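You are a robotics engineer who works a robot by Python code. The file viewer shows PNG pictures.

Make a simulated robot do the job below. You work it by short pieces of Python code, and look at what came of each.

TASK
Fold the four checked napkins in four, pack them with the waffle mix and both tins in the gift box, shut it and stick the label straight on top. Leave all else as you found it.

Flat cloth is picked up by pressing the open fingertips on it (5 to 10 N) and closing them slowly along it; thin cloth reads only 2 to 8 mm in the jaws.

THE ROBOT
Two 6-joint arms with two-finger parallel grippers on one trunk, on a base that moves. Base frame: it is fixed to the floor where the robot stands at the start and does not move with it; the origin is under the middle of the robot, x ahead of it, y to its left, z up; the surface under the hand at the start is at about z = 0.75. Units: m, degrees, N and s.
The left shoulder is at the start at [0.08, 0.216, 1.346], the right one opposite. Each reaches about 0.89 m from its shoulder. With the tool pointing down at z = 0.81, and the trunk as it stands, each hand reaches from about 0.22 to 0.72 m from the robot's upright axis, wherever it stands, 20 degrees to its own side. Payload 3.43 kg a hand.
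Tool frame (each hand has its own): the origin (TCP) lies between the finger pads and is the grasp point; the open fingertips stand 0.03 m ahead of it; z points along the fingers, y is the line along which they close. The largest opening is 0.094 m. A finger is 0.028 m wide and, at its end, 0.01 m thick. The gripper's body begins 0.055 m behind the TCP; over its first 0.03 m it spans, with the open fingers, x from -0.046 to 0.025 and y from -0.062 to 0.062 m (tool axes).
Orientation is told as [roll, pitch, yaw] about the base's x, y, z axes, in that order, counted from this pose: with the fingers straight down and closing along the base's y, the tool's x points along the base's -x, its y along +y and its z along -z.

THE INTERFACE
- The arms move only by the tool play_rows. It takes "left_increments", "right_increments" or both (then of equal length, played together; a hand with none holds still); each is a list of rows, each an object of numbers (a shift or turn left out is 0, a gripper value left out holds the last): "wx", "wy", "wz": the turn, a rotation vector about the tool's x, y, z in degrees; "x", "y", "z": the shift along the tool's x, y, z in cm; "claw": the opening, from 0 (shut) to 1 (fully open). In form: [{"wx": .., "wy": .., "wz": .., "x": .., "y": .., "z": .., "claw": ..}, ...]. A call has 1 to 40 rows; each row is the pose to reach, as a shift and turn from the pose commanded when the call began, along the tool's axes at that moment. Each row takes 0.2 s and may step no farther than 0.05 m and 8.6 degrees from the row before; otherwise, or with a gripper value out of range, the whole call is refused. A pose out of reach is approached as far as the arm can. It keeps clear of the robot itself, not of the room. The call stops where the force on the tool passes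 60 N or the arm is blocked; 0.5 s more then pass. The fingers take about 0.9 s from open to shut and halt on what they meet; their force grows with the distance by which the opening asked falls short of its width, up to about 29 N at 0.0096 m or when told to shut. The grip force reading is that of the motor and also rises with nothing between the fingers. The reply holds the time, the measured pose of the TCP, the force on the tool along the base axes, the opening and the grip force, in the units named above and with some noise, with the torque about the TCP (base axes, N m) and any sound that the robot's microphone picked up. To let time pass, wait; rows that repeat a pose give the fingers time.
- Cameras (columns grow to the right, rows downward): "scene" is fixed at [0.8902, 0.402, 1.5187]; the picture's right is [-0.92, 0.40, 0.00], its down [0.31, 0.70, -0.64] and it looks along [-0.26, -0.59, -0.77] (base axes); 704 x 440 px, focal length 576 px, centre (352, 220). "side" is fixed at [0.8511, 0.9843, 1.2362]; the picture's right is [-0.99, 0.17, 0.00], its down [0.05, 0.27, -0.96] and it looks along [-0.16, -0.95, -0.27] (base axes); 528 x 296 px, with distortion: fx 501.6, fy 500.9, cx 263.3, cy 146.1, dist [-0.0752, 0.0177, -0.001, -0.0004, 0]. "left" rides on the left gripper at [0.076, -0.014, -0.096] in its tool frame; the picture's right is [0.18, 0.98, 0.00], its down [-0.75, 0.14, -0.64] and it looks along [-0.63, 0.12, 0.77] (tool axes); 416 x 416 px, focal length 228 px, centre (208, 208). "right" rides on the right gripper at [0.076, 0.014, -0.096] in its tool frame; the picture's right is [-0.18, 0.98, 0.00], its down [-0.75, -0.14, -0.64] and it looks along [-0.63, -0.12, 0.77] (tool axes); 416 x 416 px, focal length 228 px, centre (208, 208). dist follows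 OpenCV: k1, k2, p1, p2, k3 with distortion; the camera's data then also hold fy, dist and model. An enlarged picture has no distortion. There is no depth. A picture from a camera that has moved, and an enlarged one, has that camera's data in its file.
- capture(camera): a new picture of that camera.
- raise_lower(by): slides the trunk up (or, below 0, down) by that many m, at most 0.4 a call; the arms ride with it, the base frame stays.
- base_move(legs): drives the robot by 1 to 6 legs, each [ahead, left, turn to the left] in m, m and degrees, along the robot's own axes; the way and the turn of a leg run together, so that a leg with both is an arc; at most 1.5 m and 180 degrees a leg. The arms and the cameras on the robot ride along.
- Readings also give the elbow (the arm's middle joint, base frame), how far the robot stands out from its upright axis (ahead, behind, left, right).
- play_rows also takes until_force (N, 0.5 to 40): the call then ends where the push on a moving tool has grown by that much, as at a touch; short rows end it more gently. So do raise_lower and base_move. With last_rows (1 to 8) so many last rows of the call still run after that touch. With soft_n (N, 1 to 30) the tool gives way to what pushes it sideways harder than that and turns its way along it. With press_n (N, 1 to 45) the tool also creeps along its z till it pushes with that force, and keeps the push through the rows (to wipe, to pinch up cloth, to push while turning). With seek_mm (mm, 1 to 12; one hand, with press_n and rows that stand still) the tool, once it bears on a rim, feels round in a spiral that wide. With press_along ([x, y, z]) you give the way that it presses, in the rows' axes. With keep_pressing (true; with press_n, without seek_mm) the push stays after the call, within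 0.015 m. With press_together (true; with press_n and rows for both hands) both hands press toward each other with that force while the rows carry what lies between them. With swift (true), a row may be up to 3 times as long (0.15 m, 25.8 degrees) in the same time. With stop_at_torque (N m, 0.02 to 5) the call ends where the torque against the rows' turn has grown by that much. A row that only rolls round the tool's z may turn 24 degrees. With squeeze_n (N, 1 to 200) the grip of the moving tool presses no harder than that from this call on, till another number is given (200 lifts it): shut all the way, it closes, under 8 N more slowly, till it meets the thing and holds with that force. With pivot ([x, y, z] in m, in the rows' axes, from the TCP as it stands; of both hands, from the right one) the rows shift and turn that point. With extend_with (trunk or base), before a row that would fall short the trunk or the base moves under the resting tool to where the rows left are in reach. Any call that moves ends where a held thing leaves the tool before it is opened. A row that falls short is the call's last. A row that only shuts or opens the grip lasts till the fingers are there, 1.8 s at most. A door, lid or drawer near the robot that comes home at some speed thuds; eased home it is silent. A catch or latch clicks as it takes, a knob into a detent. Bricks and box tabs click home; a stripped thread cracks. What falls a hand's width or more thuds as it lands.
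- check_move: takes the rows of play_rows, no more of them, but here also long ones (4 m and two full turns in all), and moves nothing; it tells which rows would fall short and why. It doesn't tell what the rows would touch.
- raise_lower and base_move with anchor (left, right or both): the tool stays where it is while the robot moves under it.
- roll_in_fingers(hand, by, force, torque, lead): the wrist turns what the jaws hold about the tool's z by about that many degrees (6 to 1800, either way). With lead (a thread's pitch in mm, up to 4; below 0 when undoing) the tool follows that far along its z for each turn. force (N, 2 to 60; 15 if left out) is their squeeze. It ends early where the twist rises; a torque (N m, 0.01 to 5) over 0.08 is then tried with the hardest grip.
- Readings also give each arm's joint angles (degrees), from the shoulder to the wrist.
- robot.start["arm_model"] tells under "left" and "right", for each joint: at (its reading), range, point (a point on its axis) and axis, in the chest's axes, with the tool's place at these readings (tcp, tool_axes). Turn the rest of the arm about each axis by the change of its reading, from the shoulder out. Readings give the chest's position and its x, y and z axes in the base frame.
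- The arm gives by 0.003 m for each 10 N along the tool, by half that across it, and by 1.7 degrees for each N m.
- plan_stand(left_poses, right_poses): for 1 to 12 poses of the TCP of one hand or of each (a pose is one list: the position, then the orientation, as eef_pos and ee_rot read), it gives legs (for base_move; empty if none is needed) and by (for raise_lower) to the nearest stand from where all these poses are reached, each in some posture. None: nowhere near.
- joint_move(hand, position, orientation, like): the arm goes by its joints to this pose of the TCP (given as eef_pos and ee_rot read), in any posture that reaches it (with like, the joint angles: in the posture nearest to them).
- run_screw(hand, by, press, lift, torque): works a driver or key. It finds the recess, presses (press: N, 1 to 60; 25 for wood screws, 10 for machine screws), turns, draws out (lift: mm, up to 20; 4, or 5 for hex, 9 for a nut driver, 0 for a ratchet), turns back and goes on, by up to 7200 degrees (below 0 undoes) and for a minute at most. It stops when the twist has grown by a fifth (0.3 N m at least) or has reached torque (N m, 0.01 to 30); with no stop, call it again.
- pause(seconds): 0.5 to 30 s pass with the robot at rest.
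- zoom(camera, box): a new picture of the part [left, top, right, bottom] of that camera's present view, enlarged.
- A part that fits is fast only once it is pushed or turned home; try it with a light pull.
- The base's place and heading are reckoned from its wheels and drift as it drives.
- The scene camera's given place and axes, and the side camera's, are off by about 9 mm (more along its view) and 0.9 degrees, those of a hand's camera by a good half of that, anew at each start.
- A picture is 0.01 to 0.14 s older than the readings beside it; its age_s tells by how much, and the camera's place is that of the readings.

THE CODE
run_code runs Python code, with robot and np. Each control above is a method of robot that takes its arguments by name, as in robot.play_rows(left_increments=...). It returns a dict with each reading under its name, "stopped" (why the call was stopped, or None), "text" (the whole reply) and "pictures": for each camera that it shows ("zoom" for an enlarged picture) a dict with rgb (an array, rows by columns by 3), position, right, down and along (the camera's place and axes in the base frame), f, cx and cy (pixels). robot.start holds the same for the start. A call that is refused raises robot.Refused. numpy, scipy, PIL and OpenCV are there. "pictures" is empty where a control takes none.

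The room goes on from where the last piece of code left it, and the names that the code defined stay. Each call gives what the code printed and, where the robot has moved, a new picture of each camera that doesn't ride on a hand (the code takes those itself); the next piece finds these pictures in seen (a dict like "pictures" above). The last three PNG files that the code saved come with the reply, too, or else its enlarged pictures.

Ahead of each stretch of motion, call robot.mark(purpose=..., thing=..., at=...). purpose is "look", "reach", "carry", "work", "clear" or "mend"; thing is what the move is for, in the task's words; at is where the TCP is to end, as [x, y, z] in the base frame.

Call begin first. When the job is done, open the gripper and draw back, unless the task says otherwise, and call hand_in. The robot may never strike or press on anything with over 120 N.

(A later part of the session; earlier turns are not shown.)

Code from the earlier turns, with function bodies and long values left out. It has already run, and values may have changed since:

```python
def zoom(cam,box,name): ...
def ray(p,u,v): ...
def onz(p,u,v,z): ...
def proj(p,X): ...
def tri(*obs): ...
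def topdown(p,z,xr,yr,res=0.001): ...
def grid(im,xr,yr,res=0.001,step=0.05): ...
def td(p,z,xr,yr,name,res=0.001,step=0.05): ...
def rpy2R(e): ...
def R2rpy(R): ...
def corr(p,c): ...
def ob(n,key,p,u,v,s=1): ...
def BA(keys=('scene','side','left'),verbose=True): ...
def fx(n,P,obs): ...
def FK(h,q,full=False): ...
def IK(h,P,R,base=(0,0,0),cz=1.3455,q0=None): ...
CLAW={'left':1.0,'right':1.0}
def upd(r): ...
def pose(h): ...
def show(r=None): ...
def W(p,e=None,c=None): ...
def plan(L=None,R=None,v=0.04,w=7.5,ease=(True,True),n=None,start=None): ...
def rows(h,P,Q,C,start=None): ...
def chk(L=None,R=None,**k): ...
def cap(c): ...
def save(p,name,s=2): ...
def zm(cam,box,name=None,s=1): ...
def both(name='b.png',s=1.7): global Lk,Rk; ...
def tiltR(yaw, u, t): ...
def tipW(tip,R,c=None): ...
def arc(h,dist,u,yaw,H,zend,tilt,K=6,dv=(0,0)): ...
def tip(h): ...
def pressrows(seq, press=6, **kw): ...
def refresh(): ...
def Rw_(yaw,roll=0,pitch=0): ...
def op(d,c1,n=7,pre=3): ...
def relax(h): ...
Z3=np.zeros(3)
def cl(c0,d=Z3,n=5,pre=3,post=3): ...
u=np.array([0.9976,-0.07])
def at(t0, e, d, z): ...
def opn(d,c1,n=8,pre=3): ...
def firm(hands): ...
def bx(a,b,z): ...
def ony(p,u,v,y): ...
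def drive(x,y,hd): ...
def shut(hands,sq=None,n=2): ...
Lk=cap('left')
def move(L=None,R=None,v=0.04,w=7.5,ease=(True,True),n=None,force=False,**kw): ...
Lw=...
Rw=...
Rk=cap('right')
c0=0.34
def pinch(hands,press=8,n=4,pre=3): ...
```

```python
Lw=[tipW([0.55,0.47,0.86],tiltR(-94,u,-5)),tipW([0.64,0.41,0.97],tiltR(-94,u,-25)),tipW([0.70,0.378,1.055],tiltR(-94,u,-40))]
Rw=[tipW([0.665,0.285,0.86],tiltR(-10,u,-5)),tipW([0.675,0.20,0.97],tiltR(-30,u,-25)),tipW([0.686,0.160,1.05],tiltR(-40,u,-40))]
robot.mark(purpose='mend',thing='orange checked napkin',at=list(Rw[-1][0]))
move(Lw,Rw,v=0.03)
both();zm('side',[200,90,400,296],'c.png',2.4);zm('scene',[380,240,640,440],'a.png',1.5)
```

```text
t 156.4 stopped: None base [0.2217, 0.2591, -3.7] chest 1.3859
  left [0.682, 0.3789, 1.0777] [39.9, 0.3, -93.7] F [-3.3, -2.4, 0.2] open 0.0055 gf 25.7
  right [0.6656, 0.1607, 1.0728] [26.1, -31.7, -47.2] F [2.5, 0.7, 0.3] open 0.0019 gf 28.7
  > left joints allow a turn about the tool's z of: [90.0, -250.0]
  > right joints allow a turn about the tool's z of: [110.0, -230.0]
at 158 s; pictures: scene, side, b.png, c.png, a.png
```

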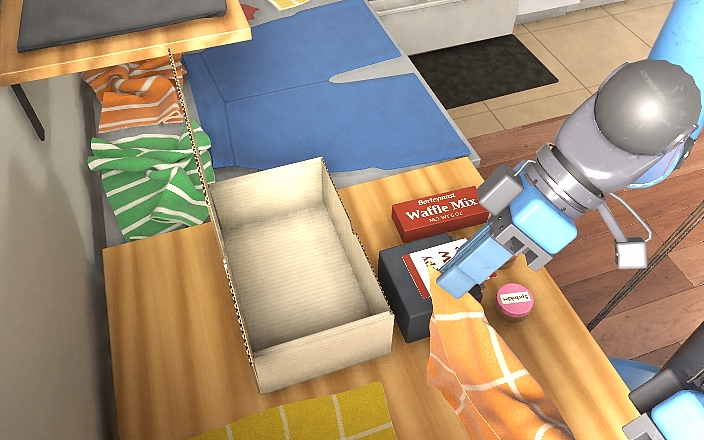

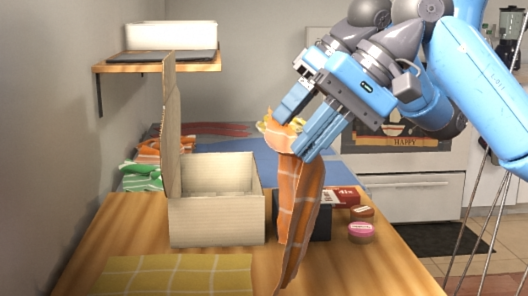

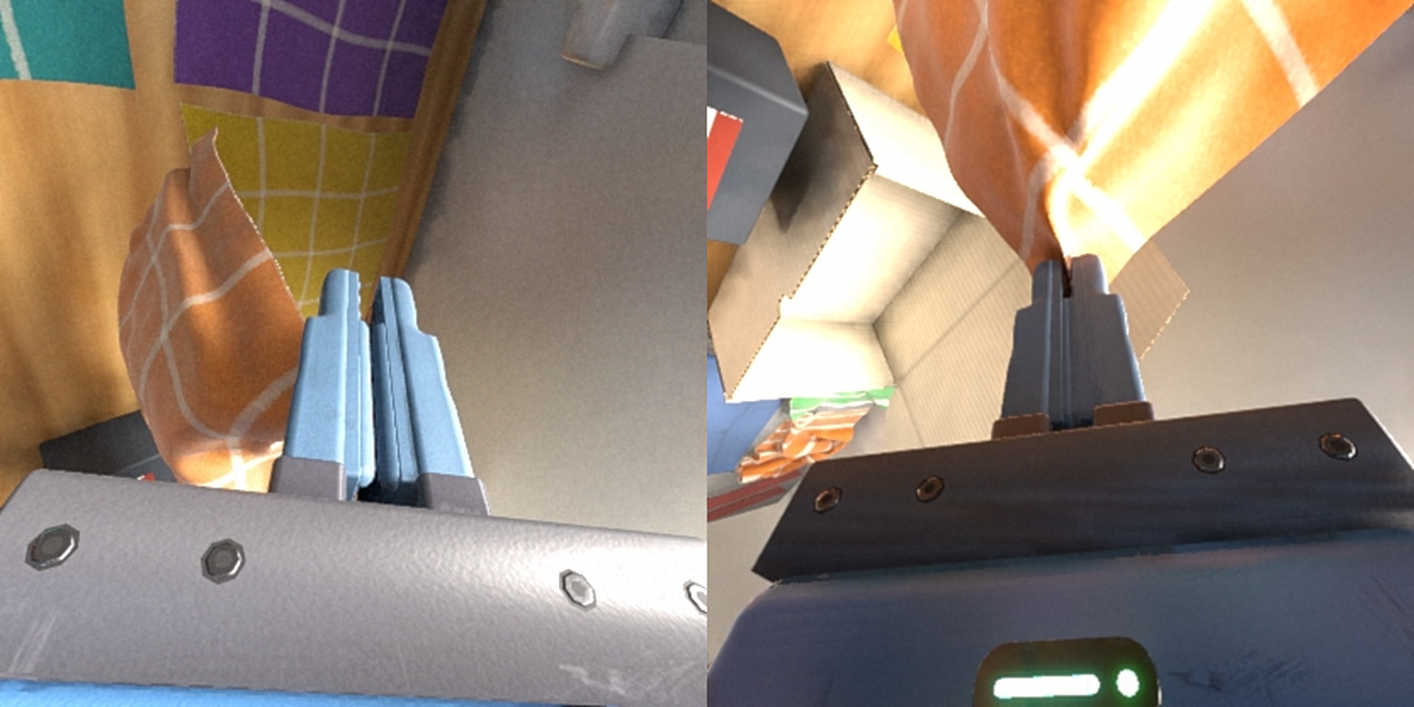

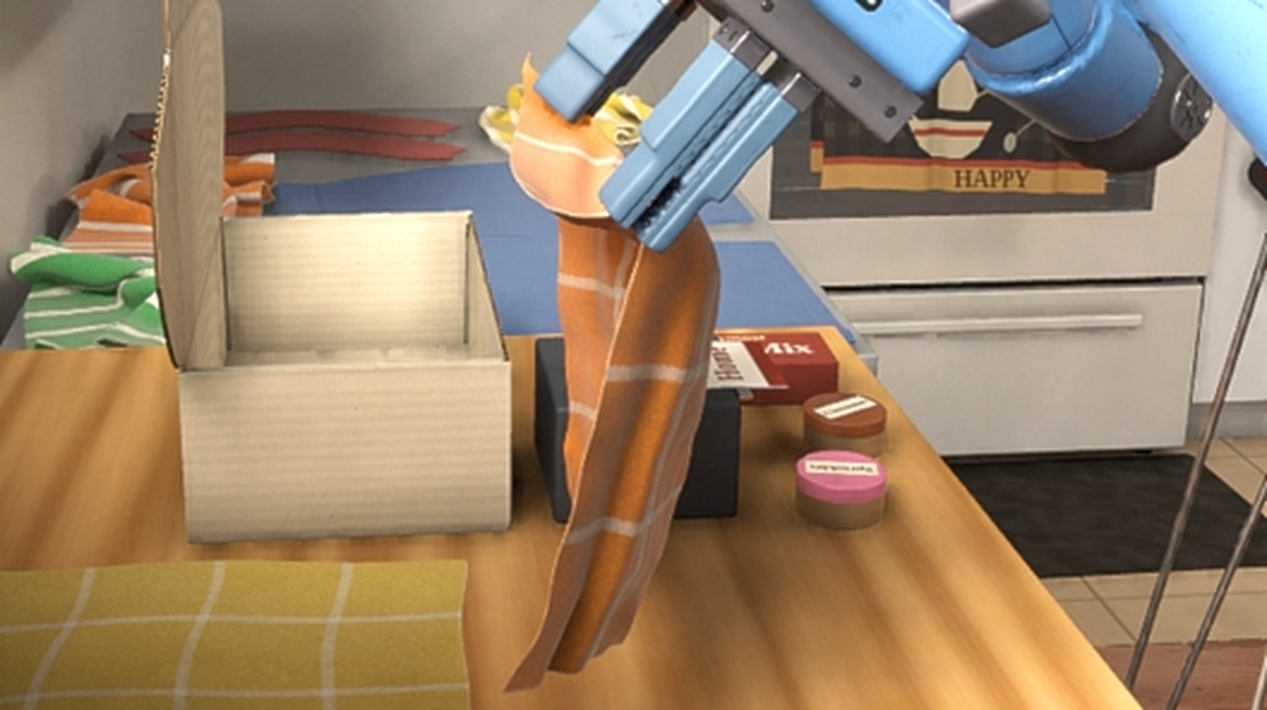

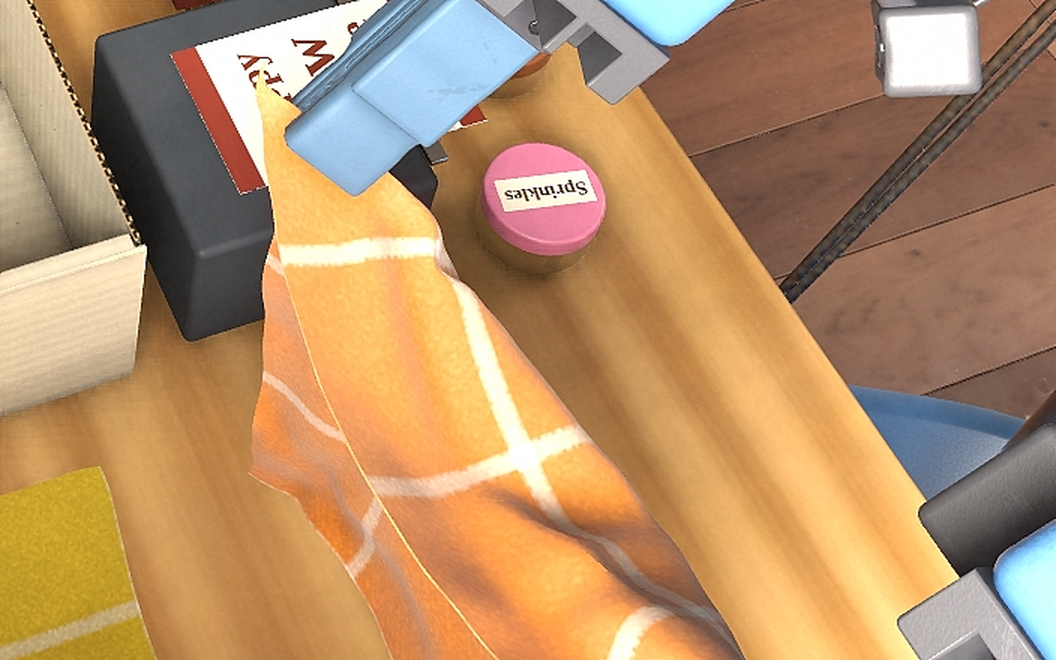

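```python
Lw=[tipW([0.668,0.383,1.01],tiltR(-94,u,-36)),tipW([0.60,0.388,0.95],tiltR(-100,u,-29)),tipW([0.535,0.392,0.893],tiltR(-110,u,-22))]
Rw=[tipW([0.653,0.158,1.005],tiltR(-42,u,-36)),tipW([0.585,0.162,0.945],tiltR(-45,u,-29)),tipW([0.52,0.166,0.888],tiltR(-48,u,-22))]
move(Lw,Rw,v=0.025)
both();zm('scene',[380,280,640,440],'a.png',1.5)
xr=(0.45,0.78);yr=(0.08,0.45)
a=td(Lk,0.782,xr,yr,'c.png',0.0005,0.02);b=td(Rk,0.782,xr,yr,'c.png',0.0005,0.02)
save(np.hstack([a,b]),'c.png',1)
```

```text
t 161.7 stopped: None base [0.2217, 0.2591, -3.7] chest 1.3859
  left [0.5229, 0.3935, 0.9204] [21.4, 5.6, -109.2] F [-2.0, -2.1, 0.4] open 0.0053 gf 25.1
  right [0.5077, 0.1685, 0.9158] [15.7, -15.4, -50.2] F [1.0, 0.2, 1.8] open 0.0019 gf 28.9
  > left joints allow a turn about the tool's z of: [90.0, -250.0]
  > right joints allow a turn about the tool's z of: [80.0, -260.0]
at 162 s; pictures: scene, side, b.png, a.png, c.png
```

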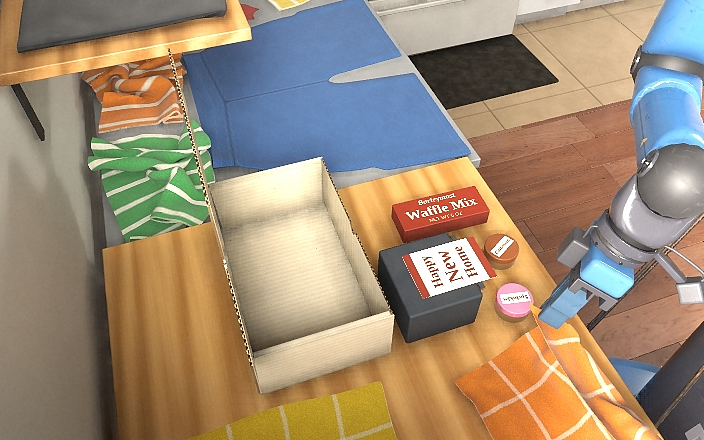

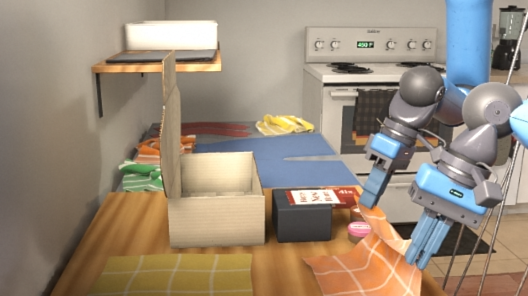

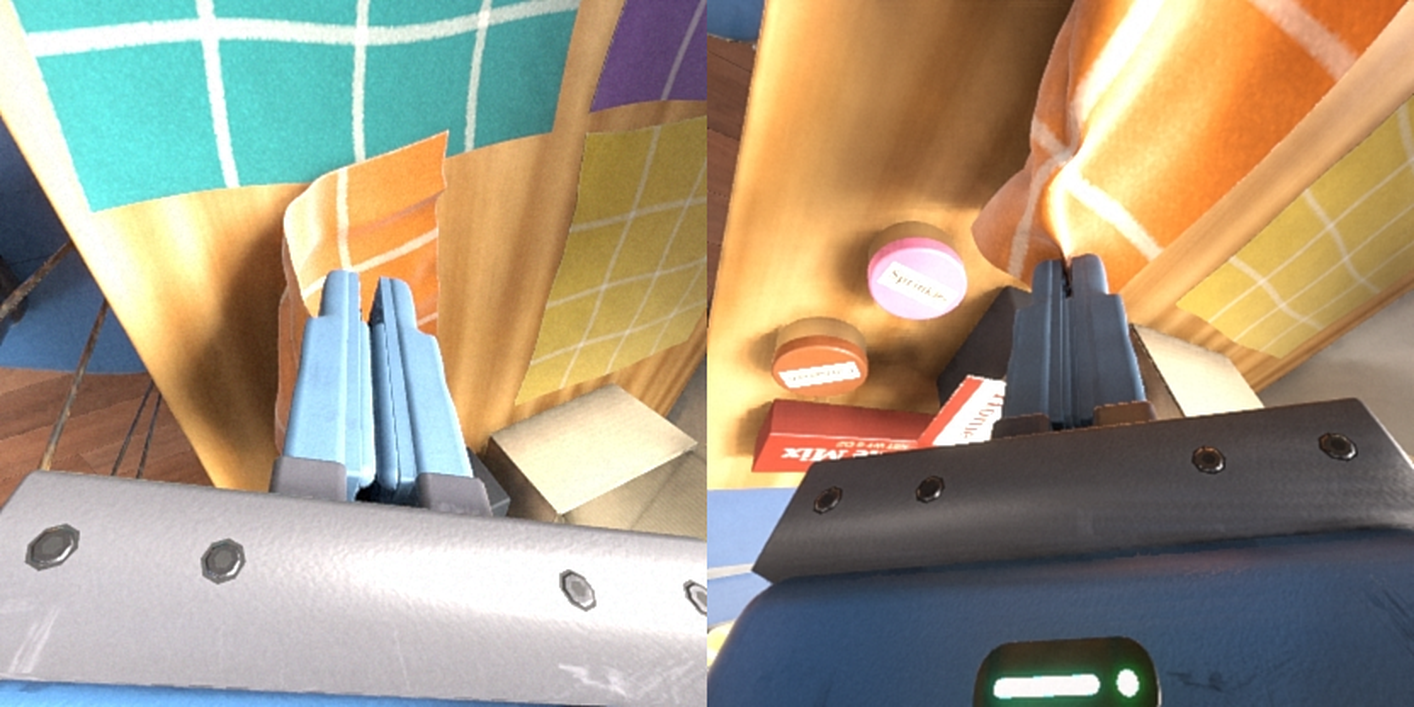

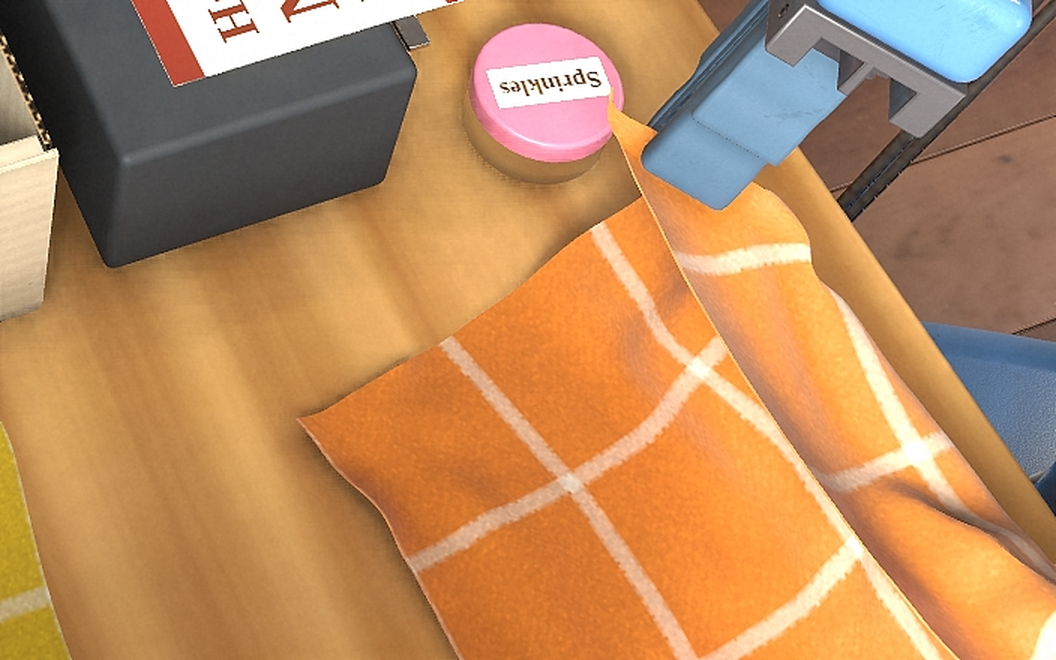

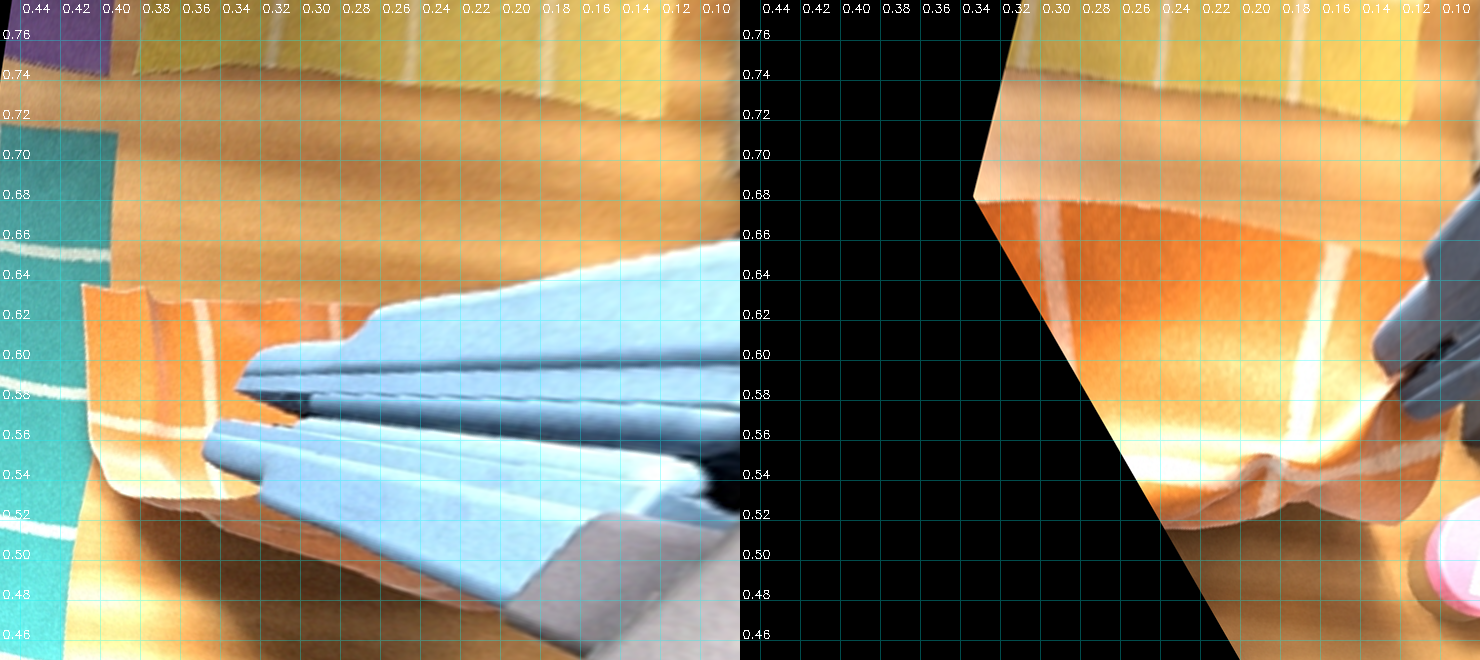

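```python
Sk=cap('scene');cR=onz(Sk,456,383,0.783);print(cR)
Lw=[tipW([0.525,0.393,0.868],tiltR(-115,u,-16)),tipW([0.575,0.394,0.855],tiltR(-122,u,-9)),tipW([0.615,0.394,0.82],tiltR(-128,u,-3)),tipW([0.630,0.394,0.793],tiltR(-130,u,0))]
Rw=[tipW([0.518,0.167,0.875],tiltR(-48,u,-16)),tipW([0.56,0.167,0.858],tiltR(-48,u,-9)),tipW([0.596,0.167,0.82],tiltR(-48,u,-3)),tipW([0.610,0.167,0.790],tiltR(-48,u,0))]
robot.mark(purpose='work',thing='orange checked napkin',at=list(Rw[-1][0]))
move(Lw,Rw,v=0.02)
both();zm('scene',[400,300,640,440],'a.png',1.5)
a=td(Lk,0.783,xr,yr,'c.png',0.0005,0.02);b=td(Rk,0.783,xr,yr,'c.png',0.0005,0.02)
save(np.hstack([a,b]),'c.png',1)
```

```text
[0.6307 0.1595 0.783 ]
t 164.2 stopped: None base [0.2217, 0.2591, -3.7] chest 1.3859
  left [0.631, 0.3941, 0.8228] [-0.2, 0.3, -129.8] F [-2.8, -0.8, -0.7] open 0.005 gf 24.2
  right [0.6113, 0.1668, 0.8201] [0.2, -0.2, -48.1] F [-1.2, -1.3, 0.4] open 0.0019 gf 28.4
  > left joints allow a turn about the tool's z of: [50.0, -280.0]
  > right joints allow a turn about the tool's z of: [100.0, -240.0]
at 164 s; pictures: scene, side, b.png, a.png, c.png
```

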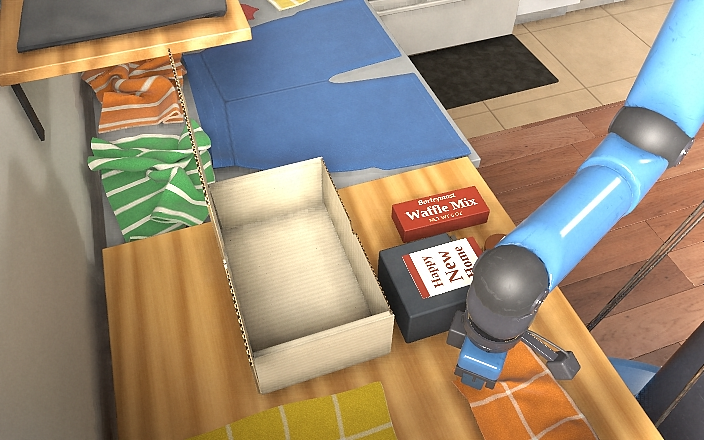

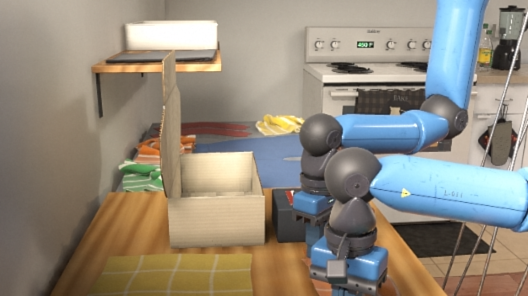

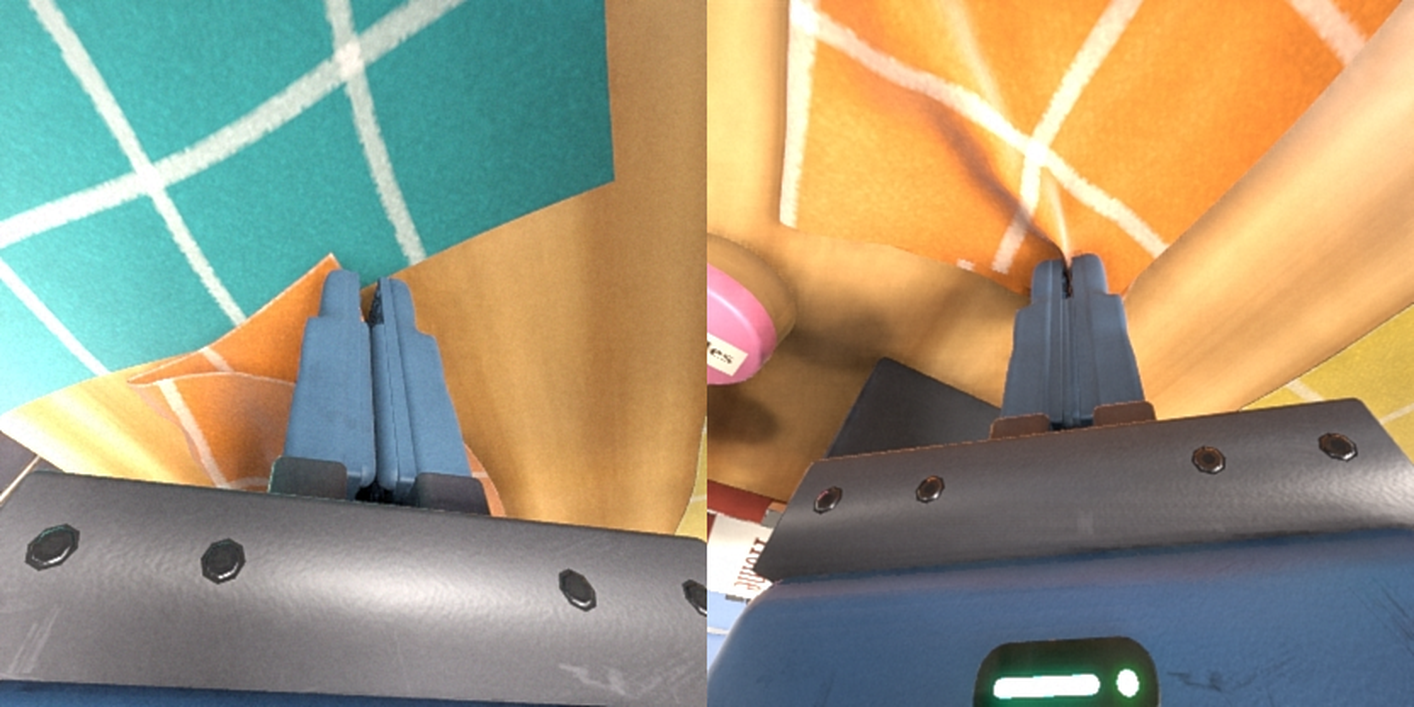

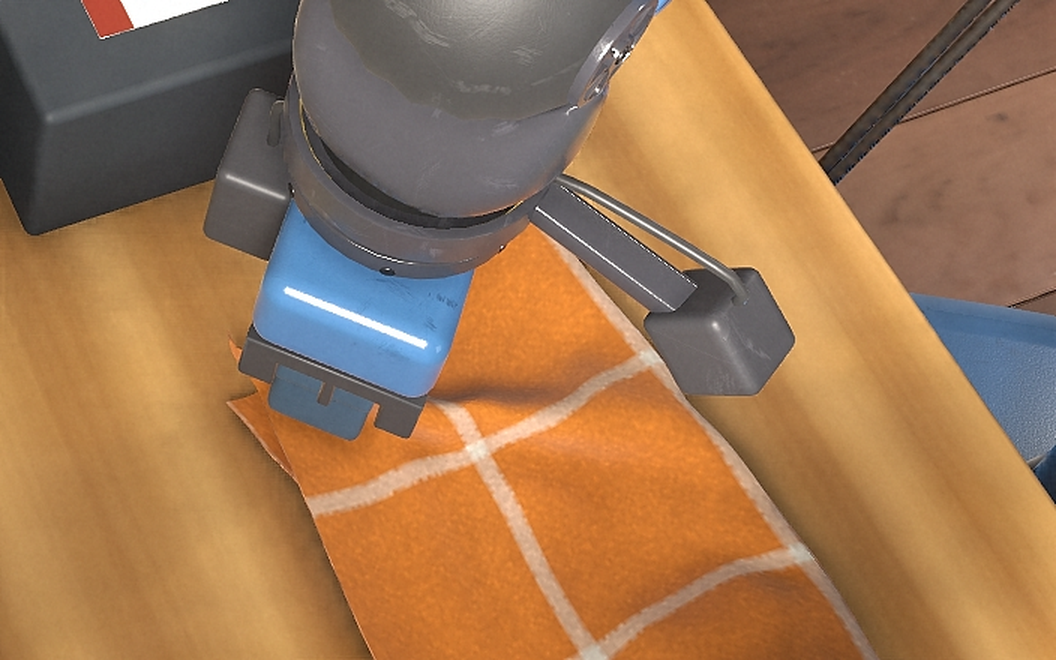

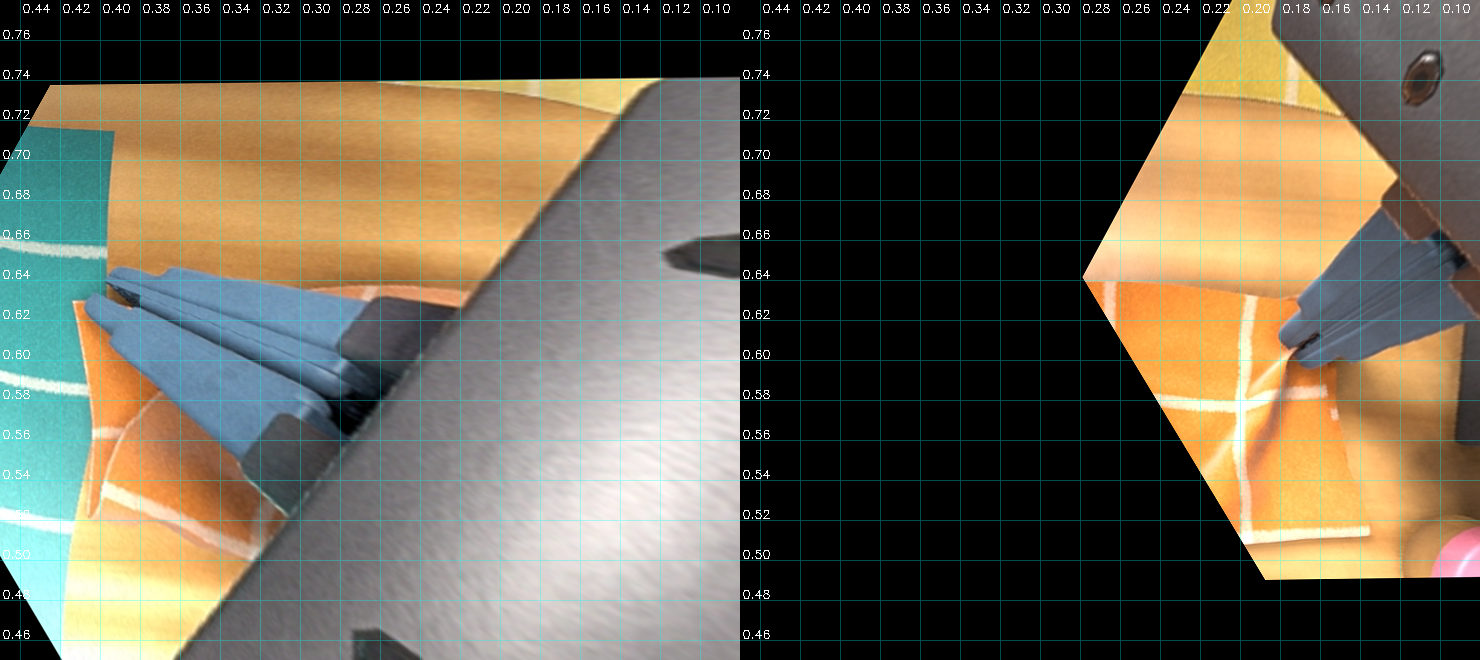

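```python
robot.mark(purpose='clear',thing='orange checked napkin',at=[0.58,0.55,0.88])
Lw=[tipW([0.638,0.400,0.797],Rw_(-130),0.5),tipW([0.655,0.425,0.84],Rw_(-122),0.5),tipW([0.60,0.53,0.86],Rw_(-95),0.47)]
Rw=[tipW([0.611,0.166,0.791],Rw_(-48),0.45),tipW([0.607,0.178,0.84],Rw_(-38),0.47),tipW([0.568,0.275,0.86],Rw_(-3),0.47)]
move(Lw,Rw,v=[0.003,0.02,0.04],squeeze_n=200)
both()
td(Rk,0.783,(0.48,0.70),(0.10,0.44),'c.png',0.0003,0.02)
```

```text
t 167.6 stopped: None base [0.2217, 0.2591, -3.7] chest 1.3859
  left [0.599, 0.5302, 0.8897] [-0.1, 0.0, -95.1] F [-0.6, -0.4, -0.8] open 0.0444 gf 0.1
  right [0.5675, 0.2749, 0.8901] [0.1, 0.1, -3.0] F [0.3, -0.1, -0.4] open 0.043 gf 0.1
  > left joints allow a turn about the tool's z of: [60.0, -280.0]
  > right joints allow a turn about the tool's z of: [120.0, -210.0]
at 168 s; pictures: scene, side, b.png, c.png
```

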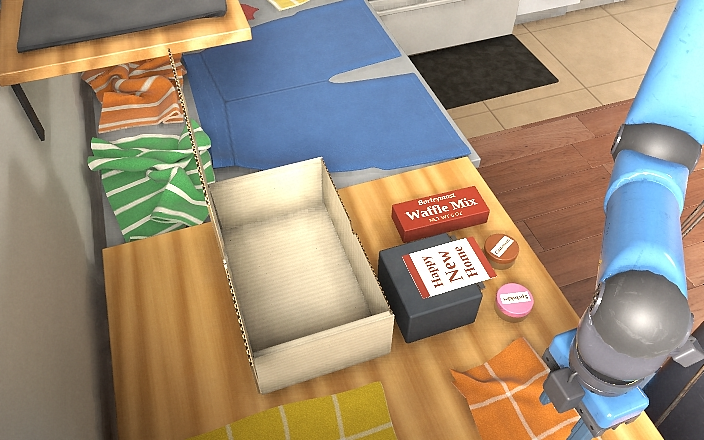

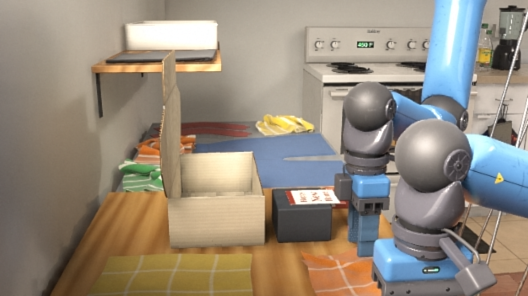

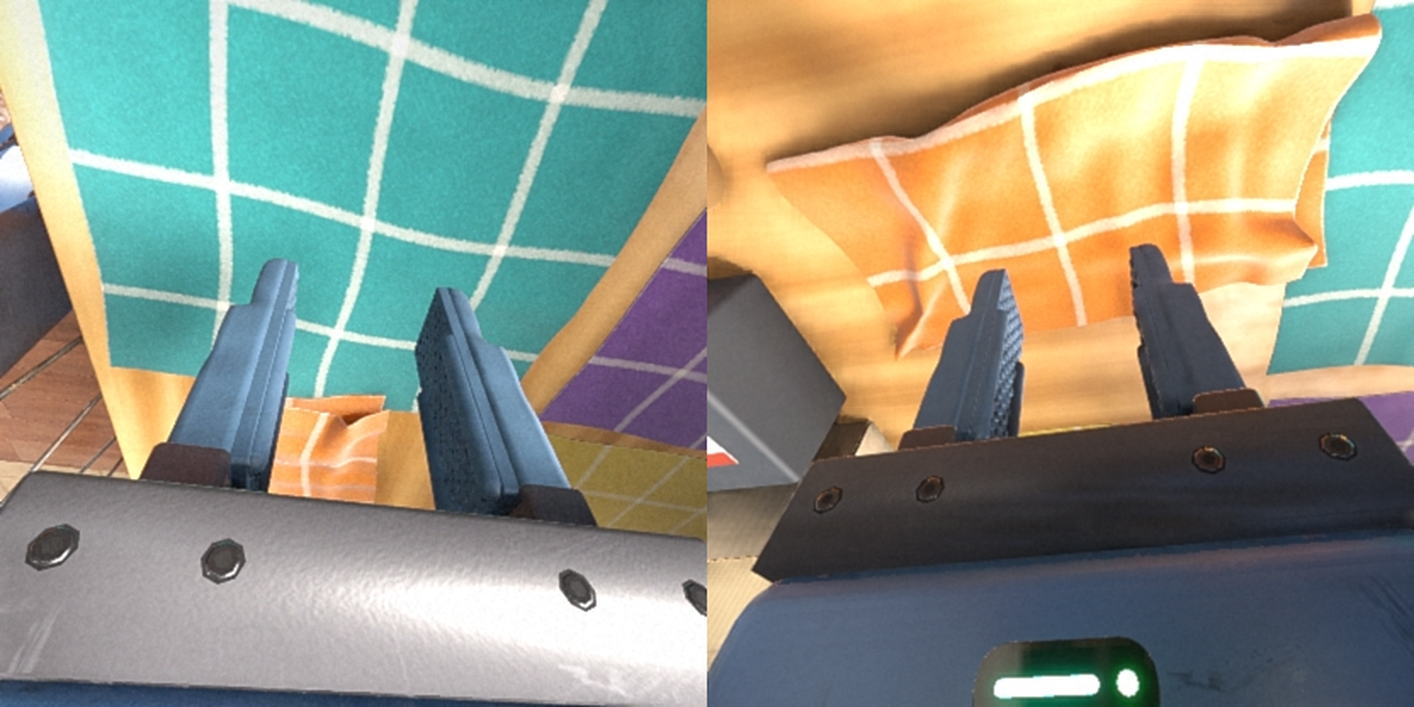

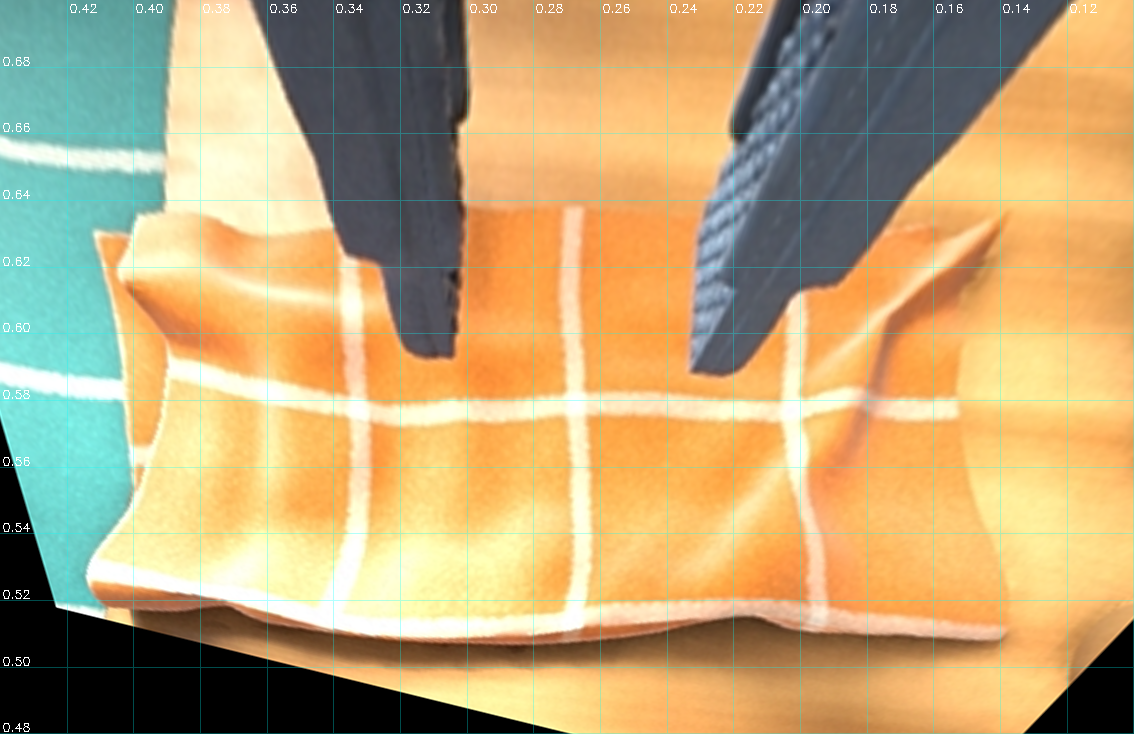

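```python
c0=0.47
robot.mark(purpose='work',thing='orange checked napkin',at=[0.545,0.273,0.812])
move(None,[tipW([0.548,0.273,0.815],Rw_(0),c0),tipW([0.545,0.273,0.786],Rw_(0),c0)],v=[0.03,0.015],quiet=True)
pinch(['right'],press=9,n=4)
save(zm('right',[90,40,340,290]),'b.png',2);zm('scene',[420,320,620,440],'a.png',1.5)
```

```text
t 171.8 stopped: None base [0.2217, 0.2591, -3.7] chest 1.3859
  left [0.5994, 0.5299, 0.8899] [-0.1, 0.0, -95.1] F [-1.5, -0.2, -1.2] open 0.0444 gf 0.0
  right [0.5458, 0.2739, 0.8114] [0.1, -0.2, -0.3] F [-0.6, 1.4, 11.1] open 0.0084 gf 22.1
  > right joints allow a turn about the tool's z of: [130.0, -210.0]
at 172 s; pictures: scene, side, b.png, a.png
```

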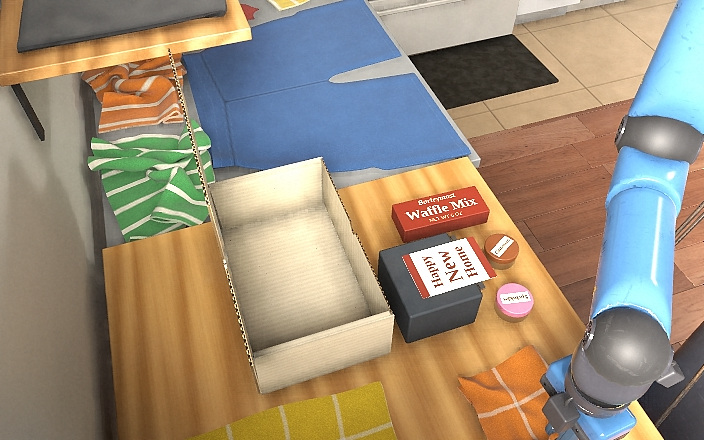

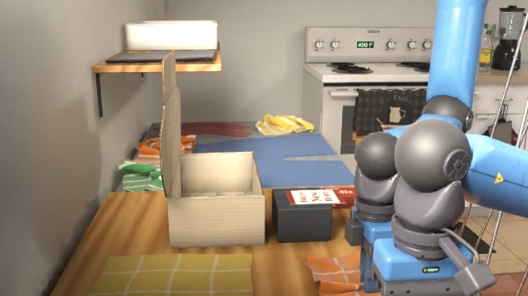

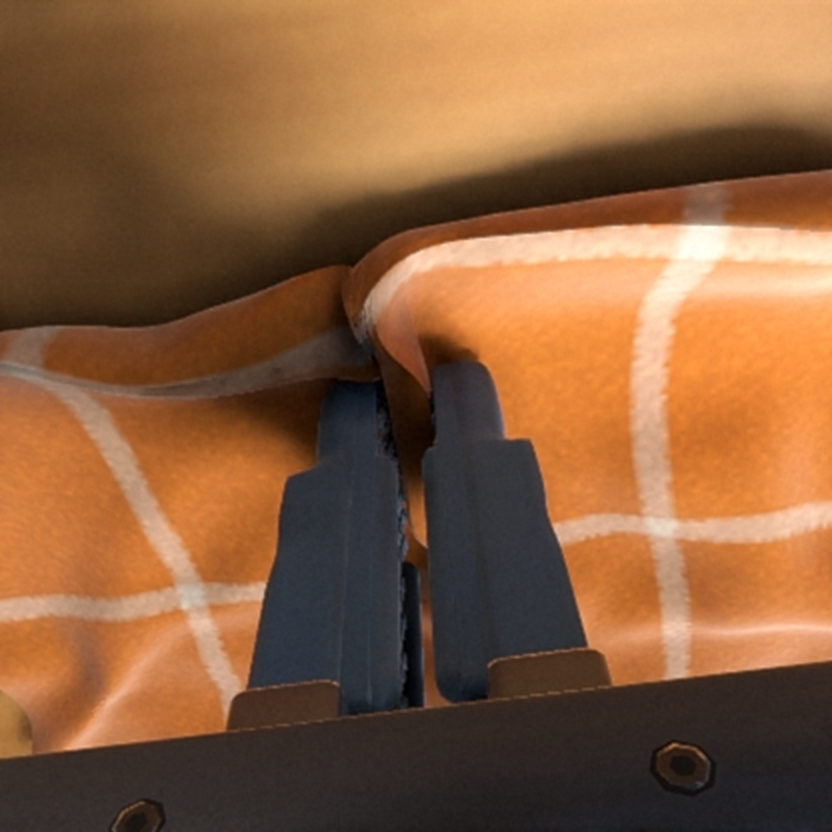

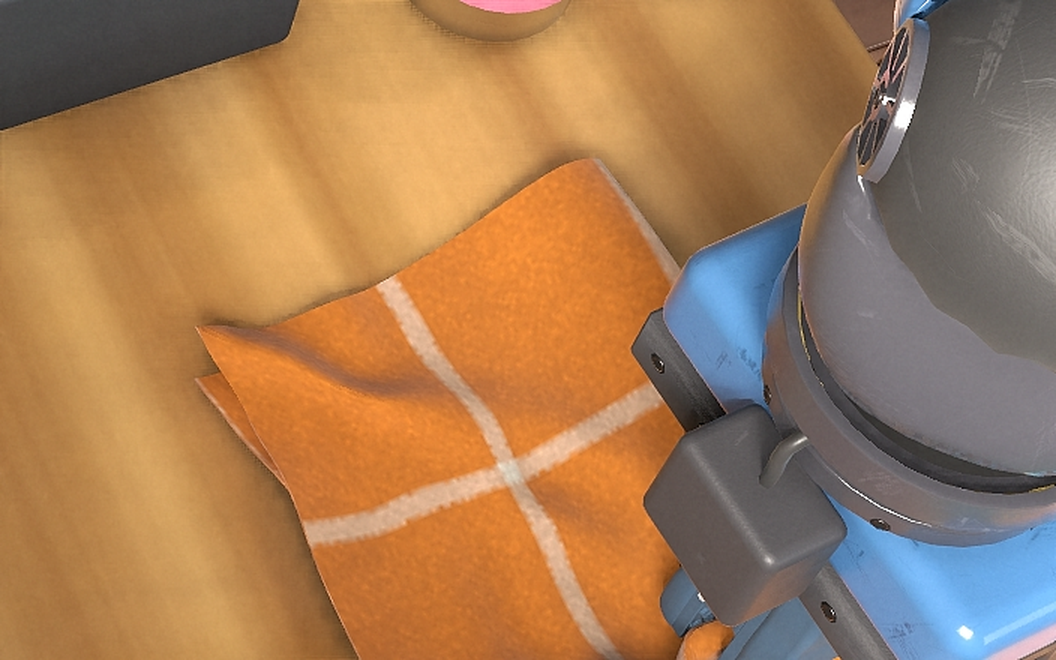

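```python
move(None,[tipW([0.555,0.272,0.82],Rw_(0)),tipW([0.625,0.255,0.882],Rw_(-3))],v=0.022)
save(cap('right'),'b.png',2);zm('side',[240,180,400,296],'c.png',2.5)
```

```text
t 173.8 stopped: None base [0.2217, 0.2591, -3.7] chest 1.3859
  left [0.5999, 0.5298, 0.8897] [-0.1, 0.0, -95.1] F [-2.1, -0.3, -1.3] open 0.0444 gf 0.2
  right [0.6257, 0.2549, 0.9111] [-0.4, 0.4, -2.9] F [-1.4, -0.2, 0.7] open 0.0082 gf 22.0
  > right joints allow a turn about the tool's z of: [130.0, -200.0]
at 174 s; pictures: scene, side, b.png, c.png
```

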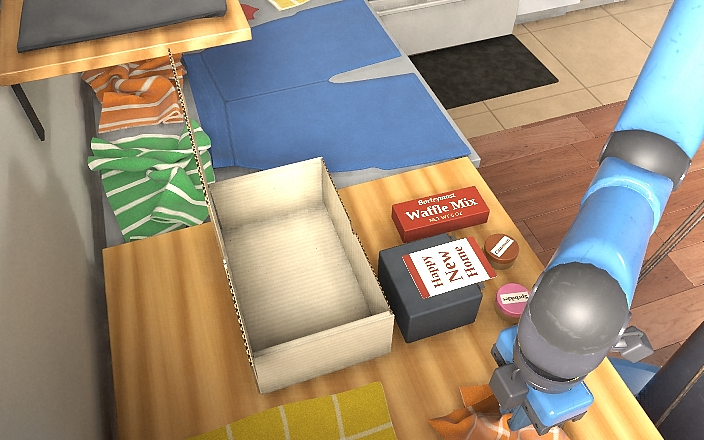

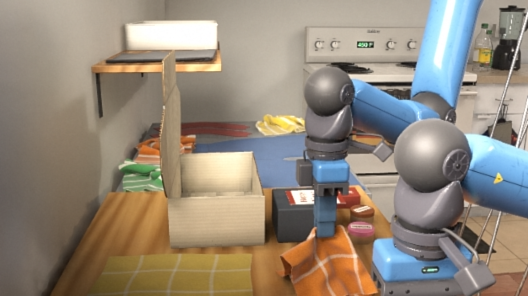

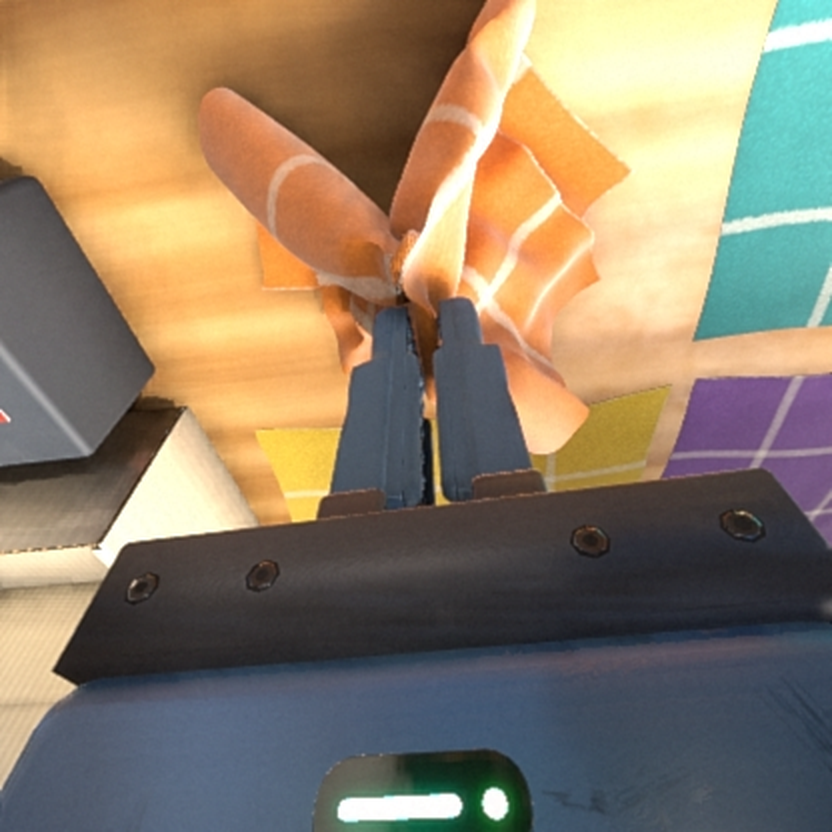

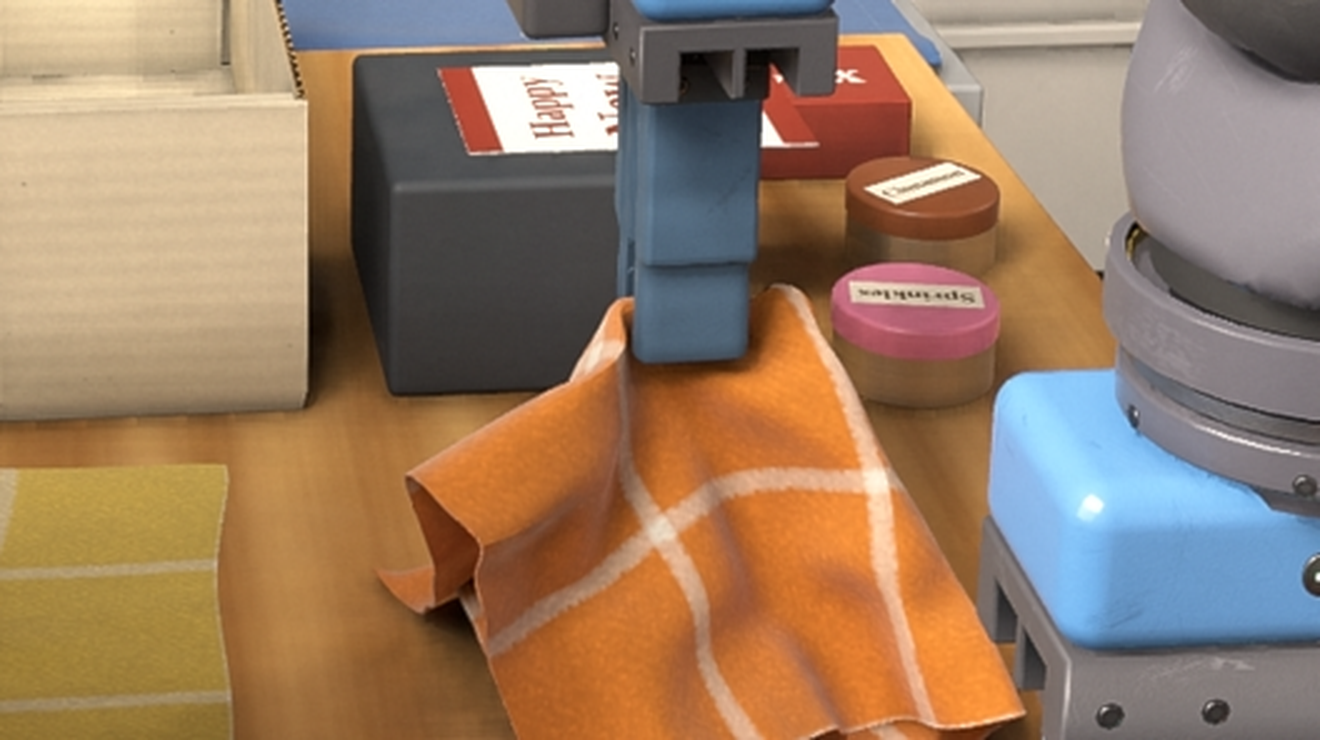

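```python
robot.mark(purpose='mend',thing='orange checked napkin',at=[0.56,0.268,0.812])
move(None,[tipW([0.585,0.263,0.835],Rw_(-2)),tipW([0.555,0.268,0.79],Rw_(0))],v=0.018)
save(cap('right'),'b.png',2);zm('scene',[420,320,620,440],'a.png',1.5);save(cap('left'),'c.png',2)
```

```text
t 176.0 stopped: None base [0.2217, 0.2591, -3.7] chest 1.3859
  left [0.5997, 0.5298, 0.8898] [-0.1, 0.0, -95.1] F [-2.1, -0.2, -1.3] open 0.0444 gf 0.1
  right [0.5548, 0.2679, 0.8198] [0.1, 0.0, 0.2] F [0.2, -0.9, 1.7] open 0.0082 gf 21.5
  > right joints allow a turn about the tool's z of: [130.0, -210.0]
at 176 s; pictures: scene, side, b.png, a.png, c.png
```

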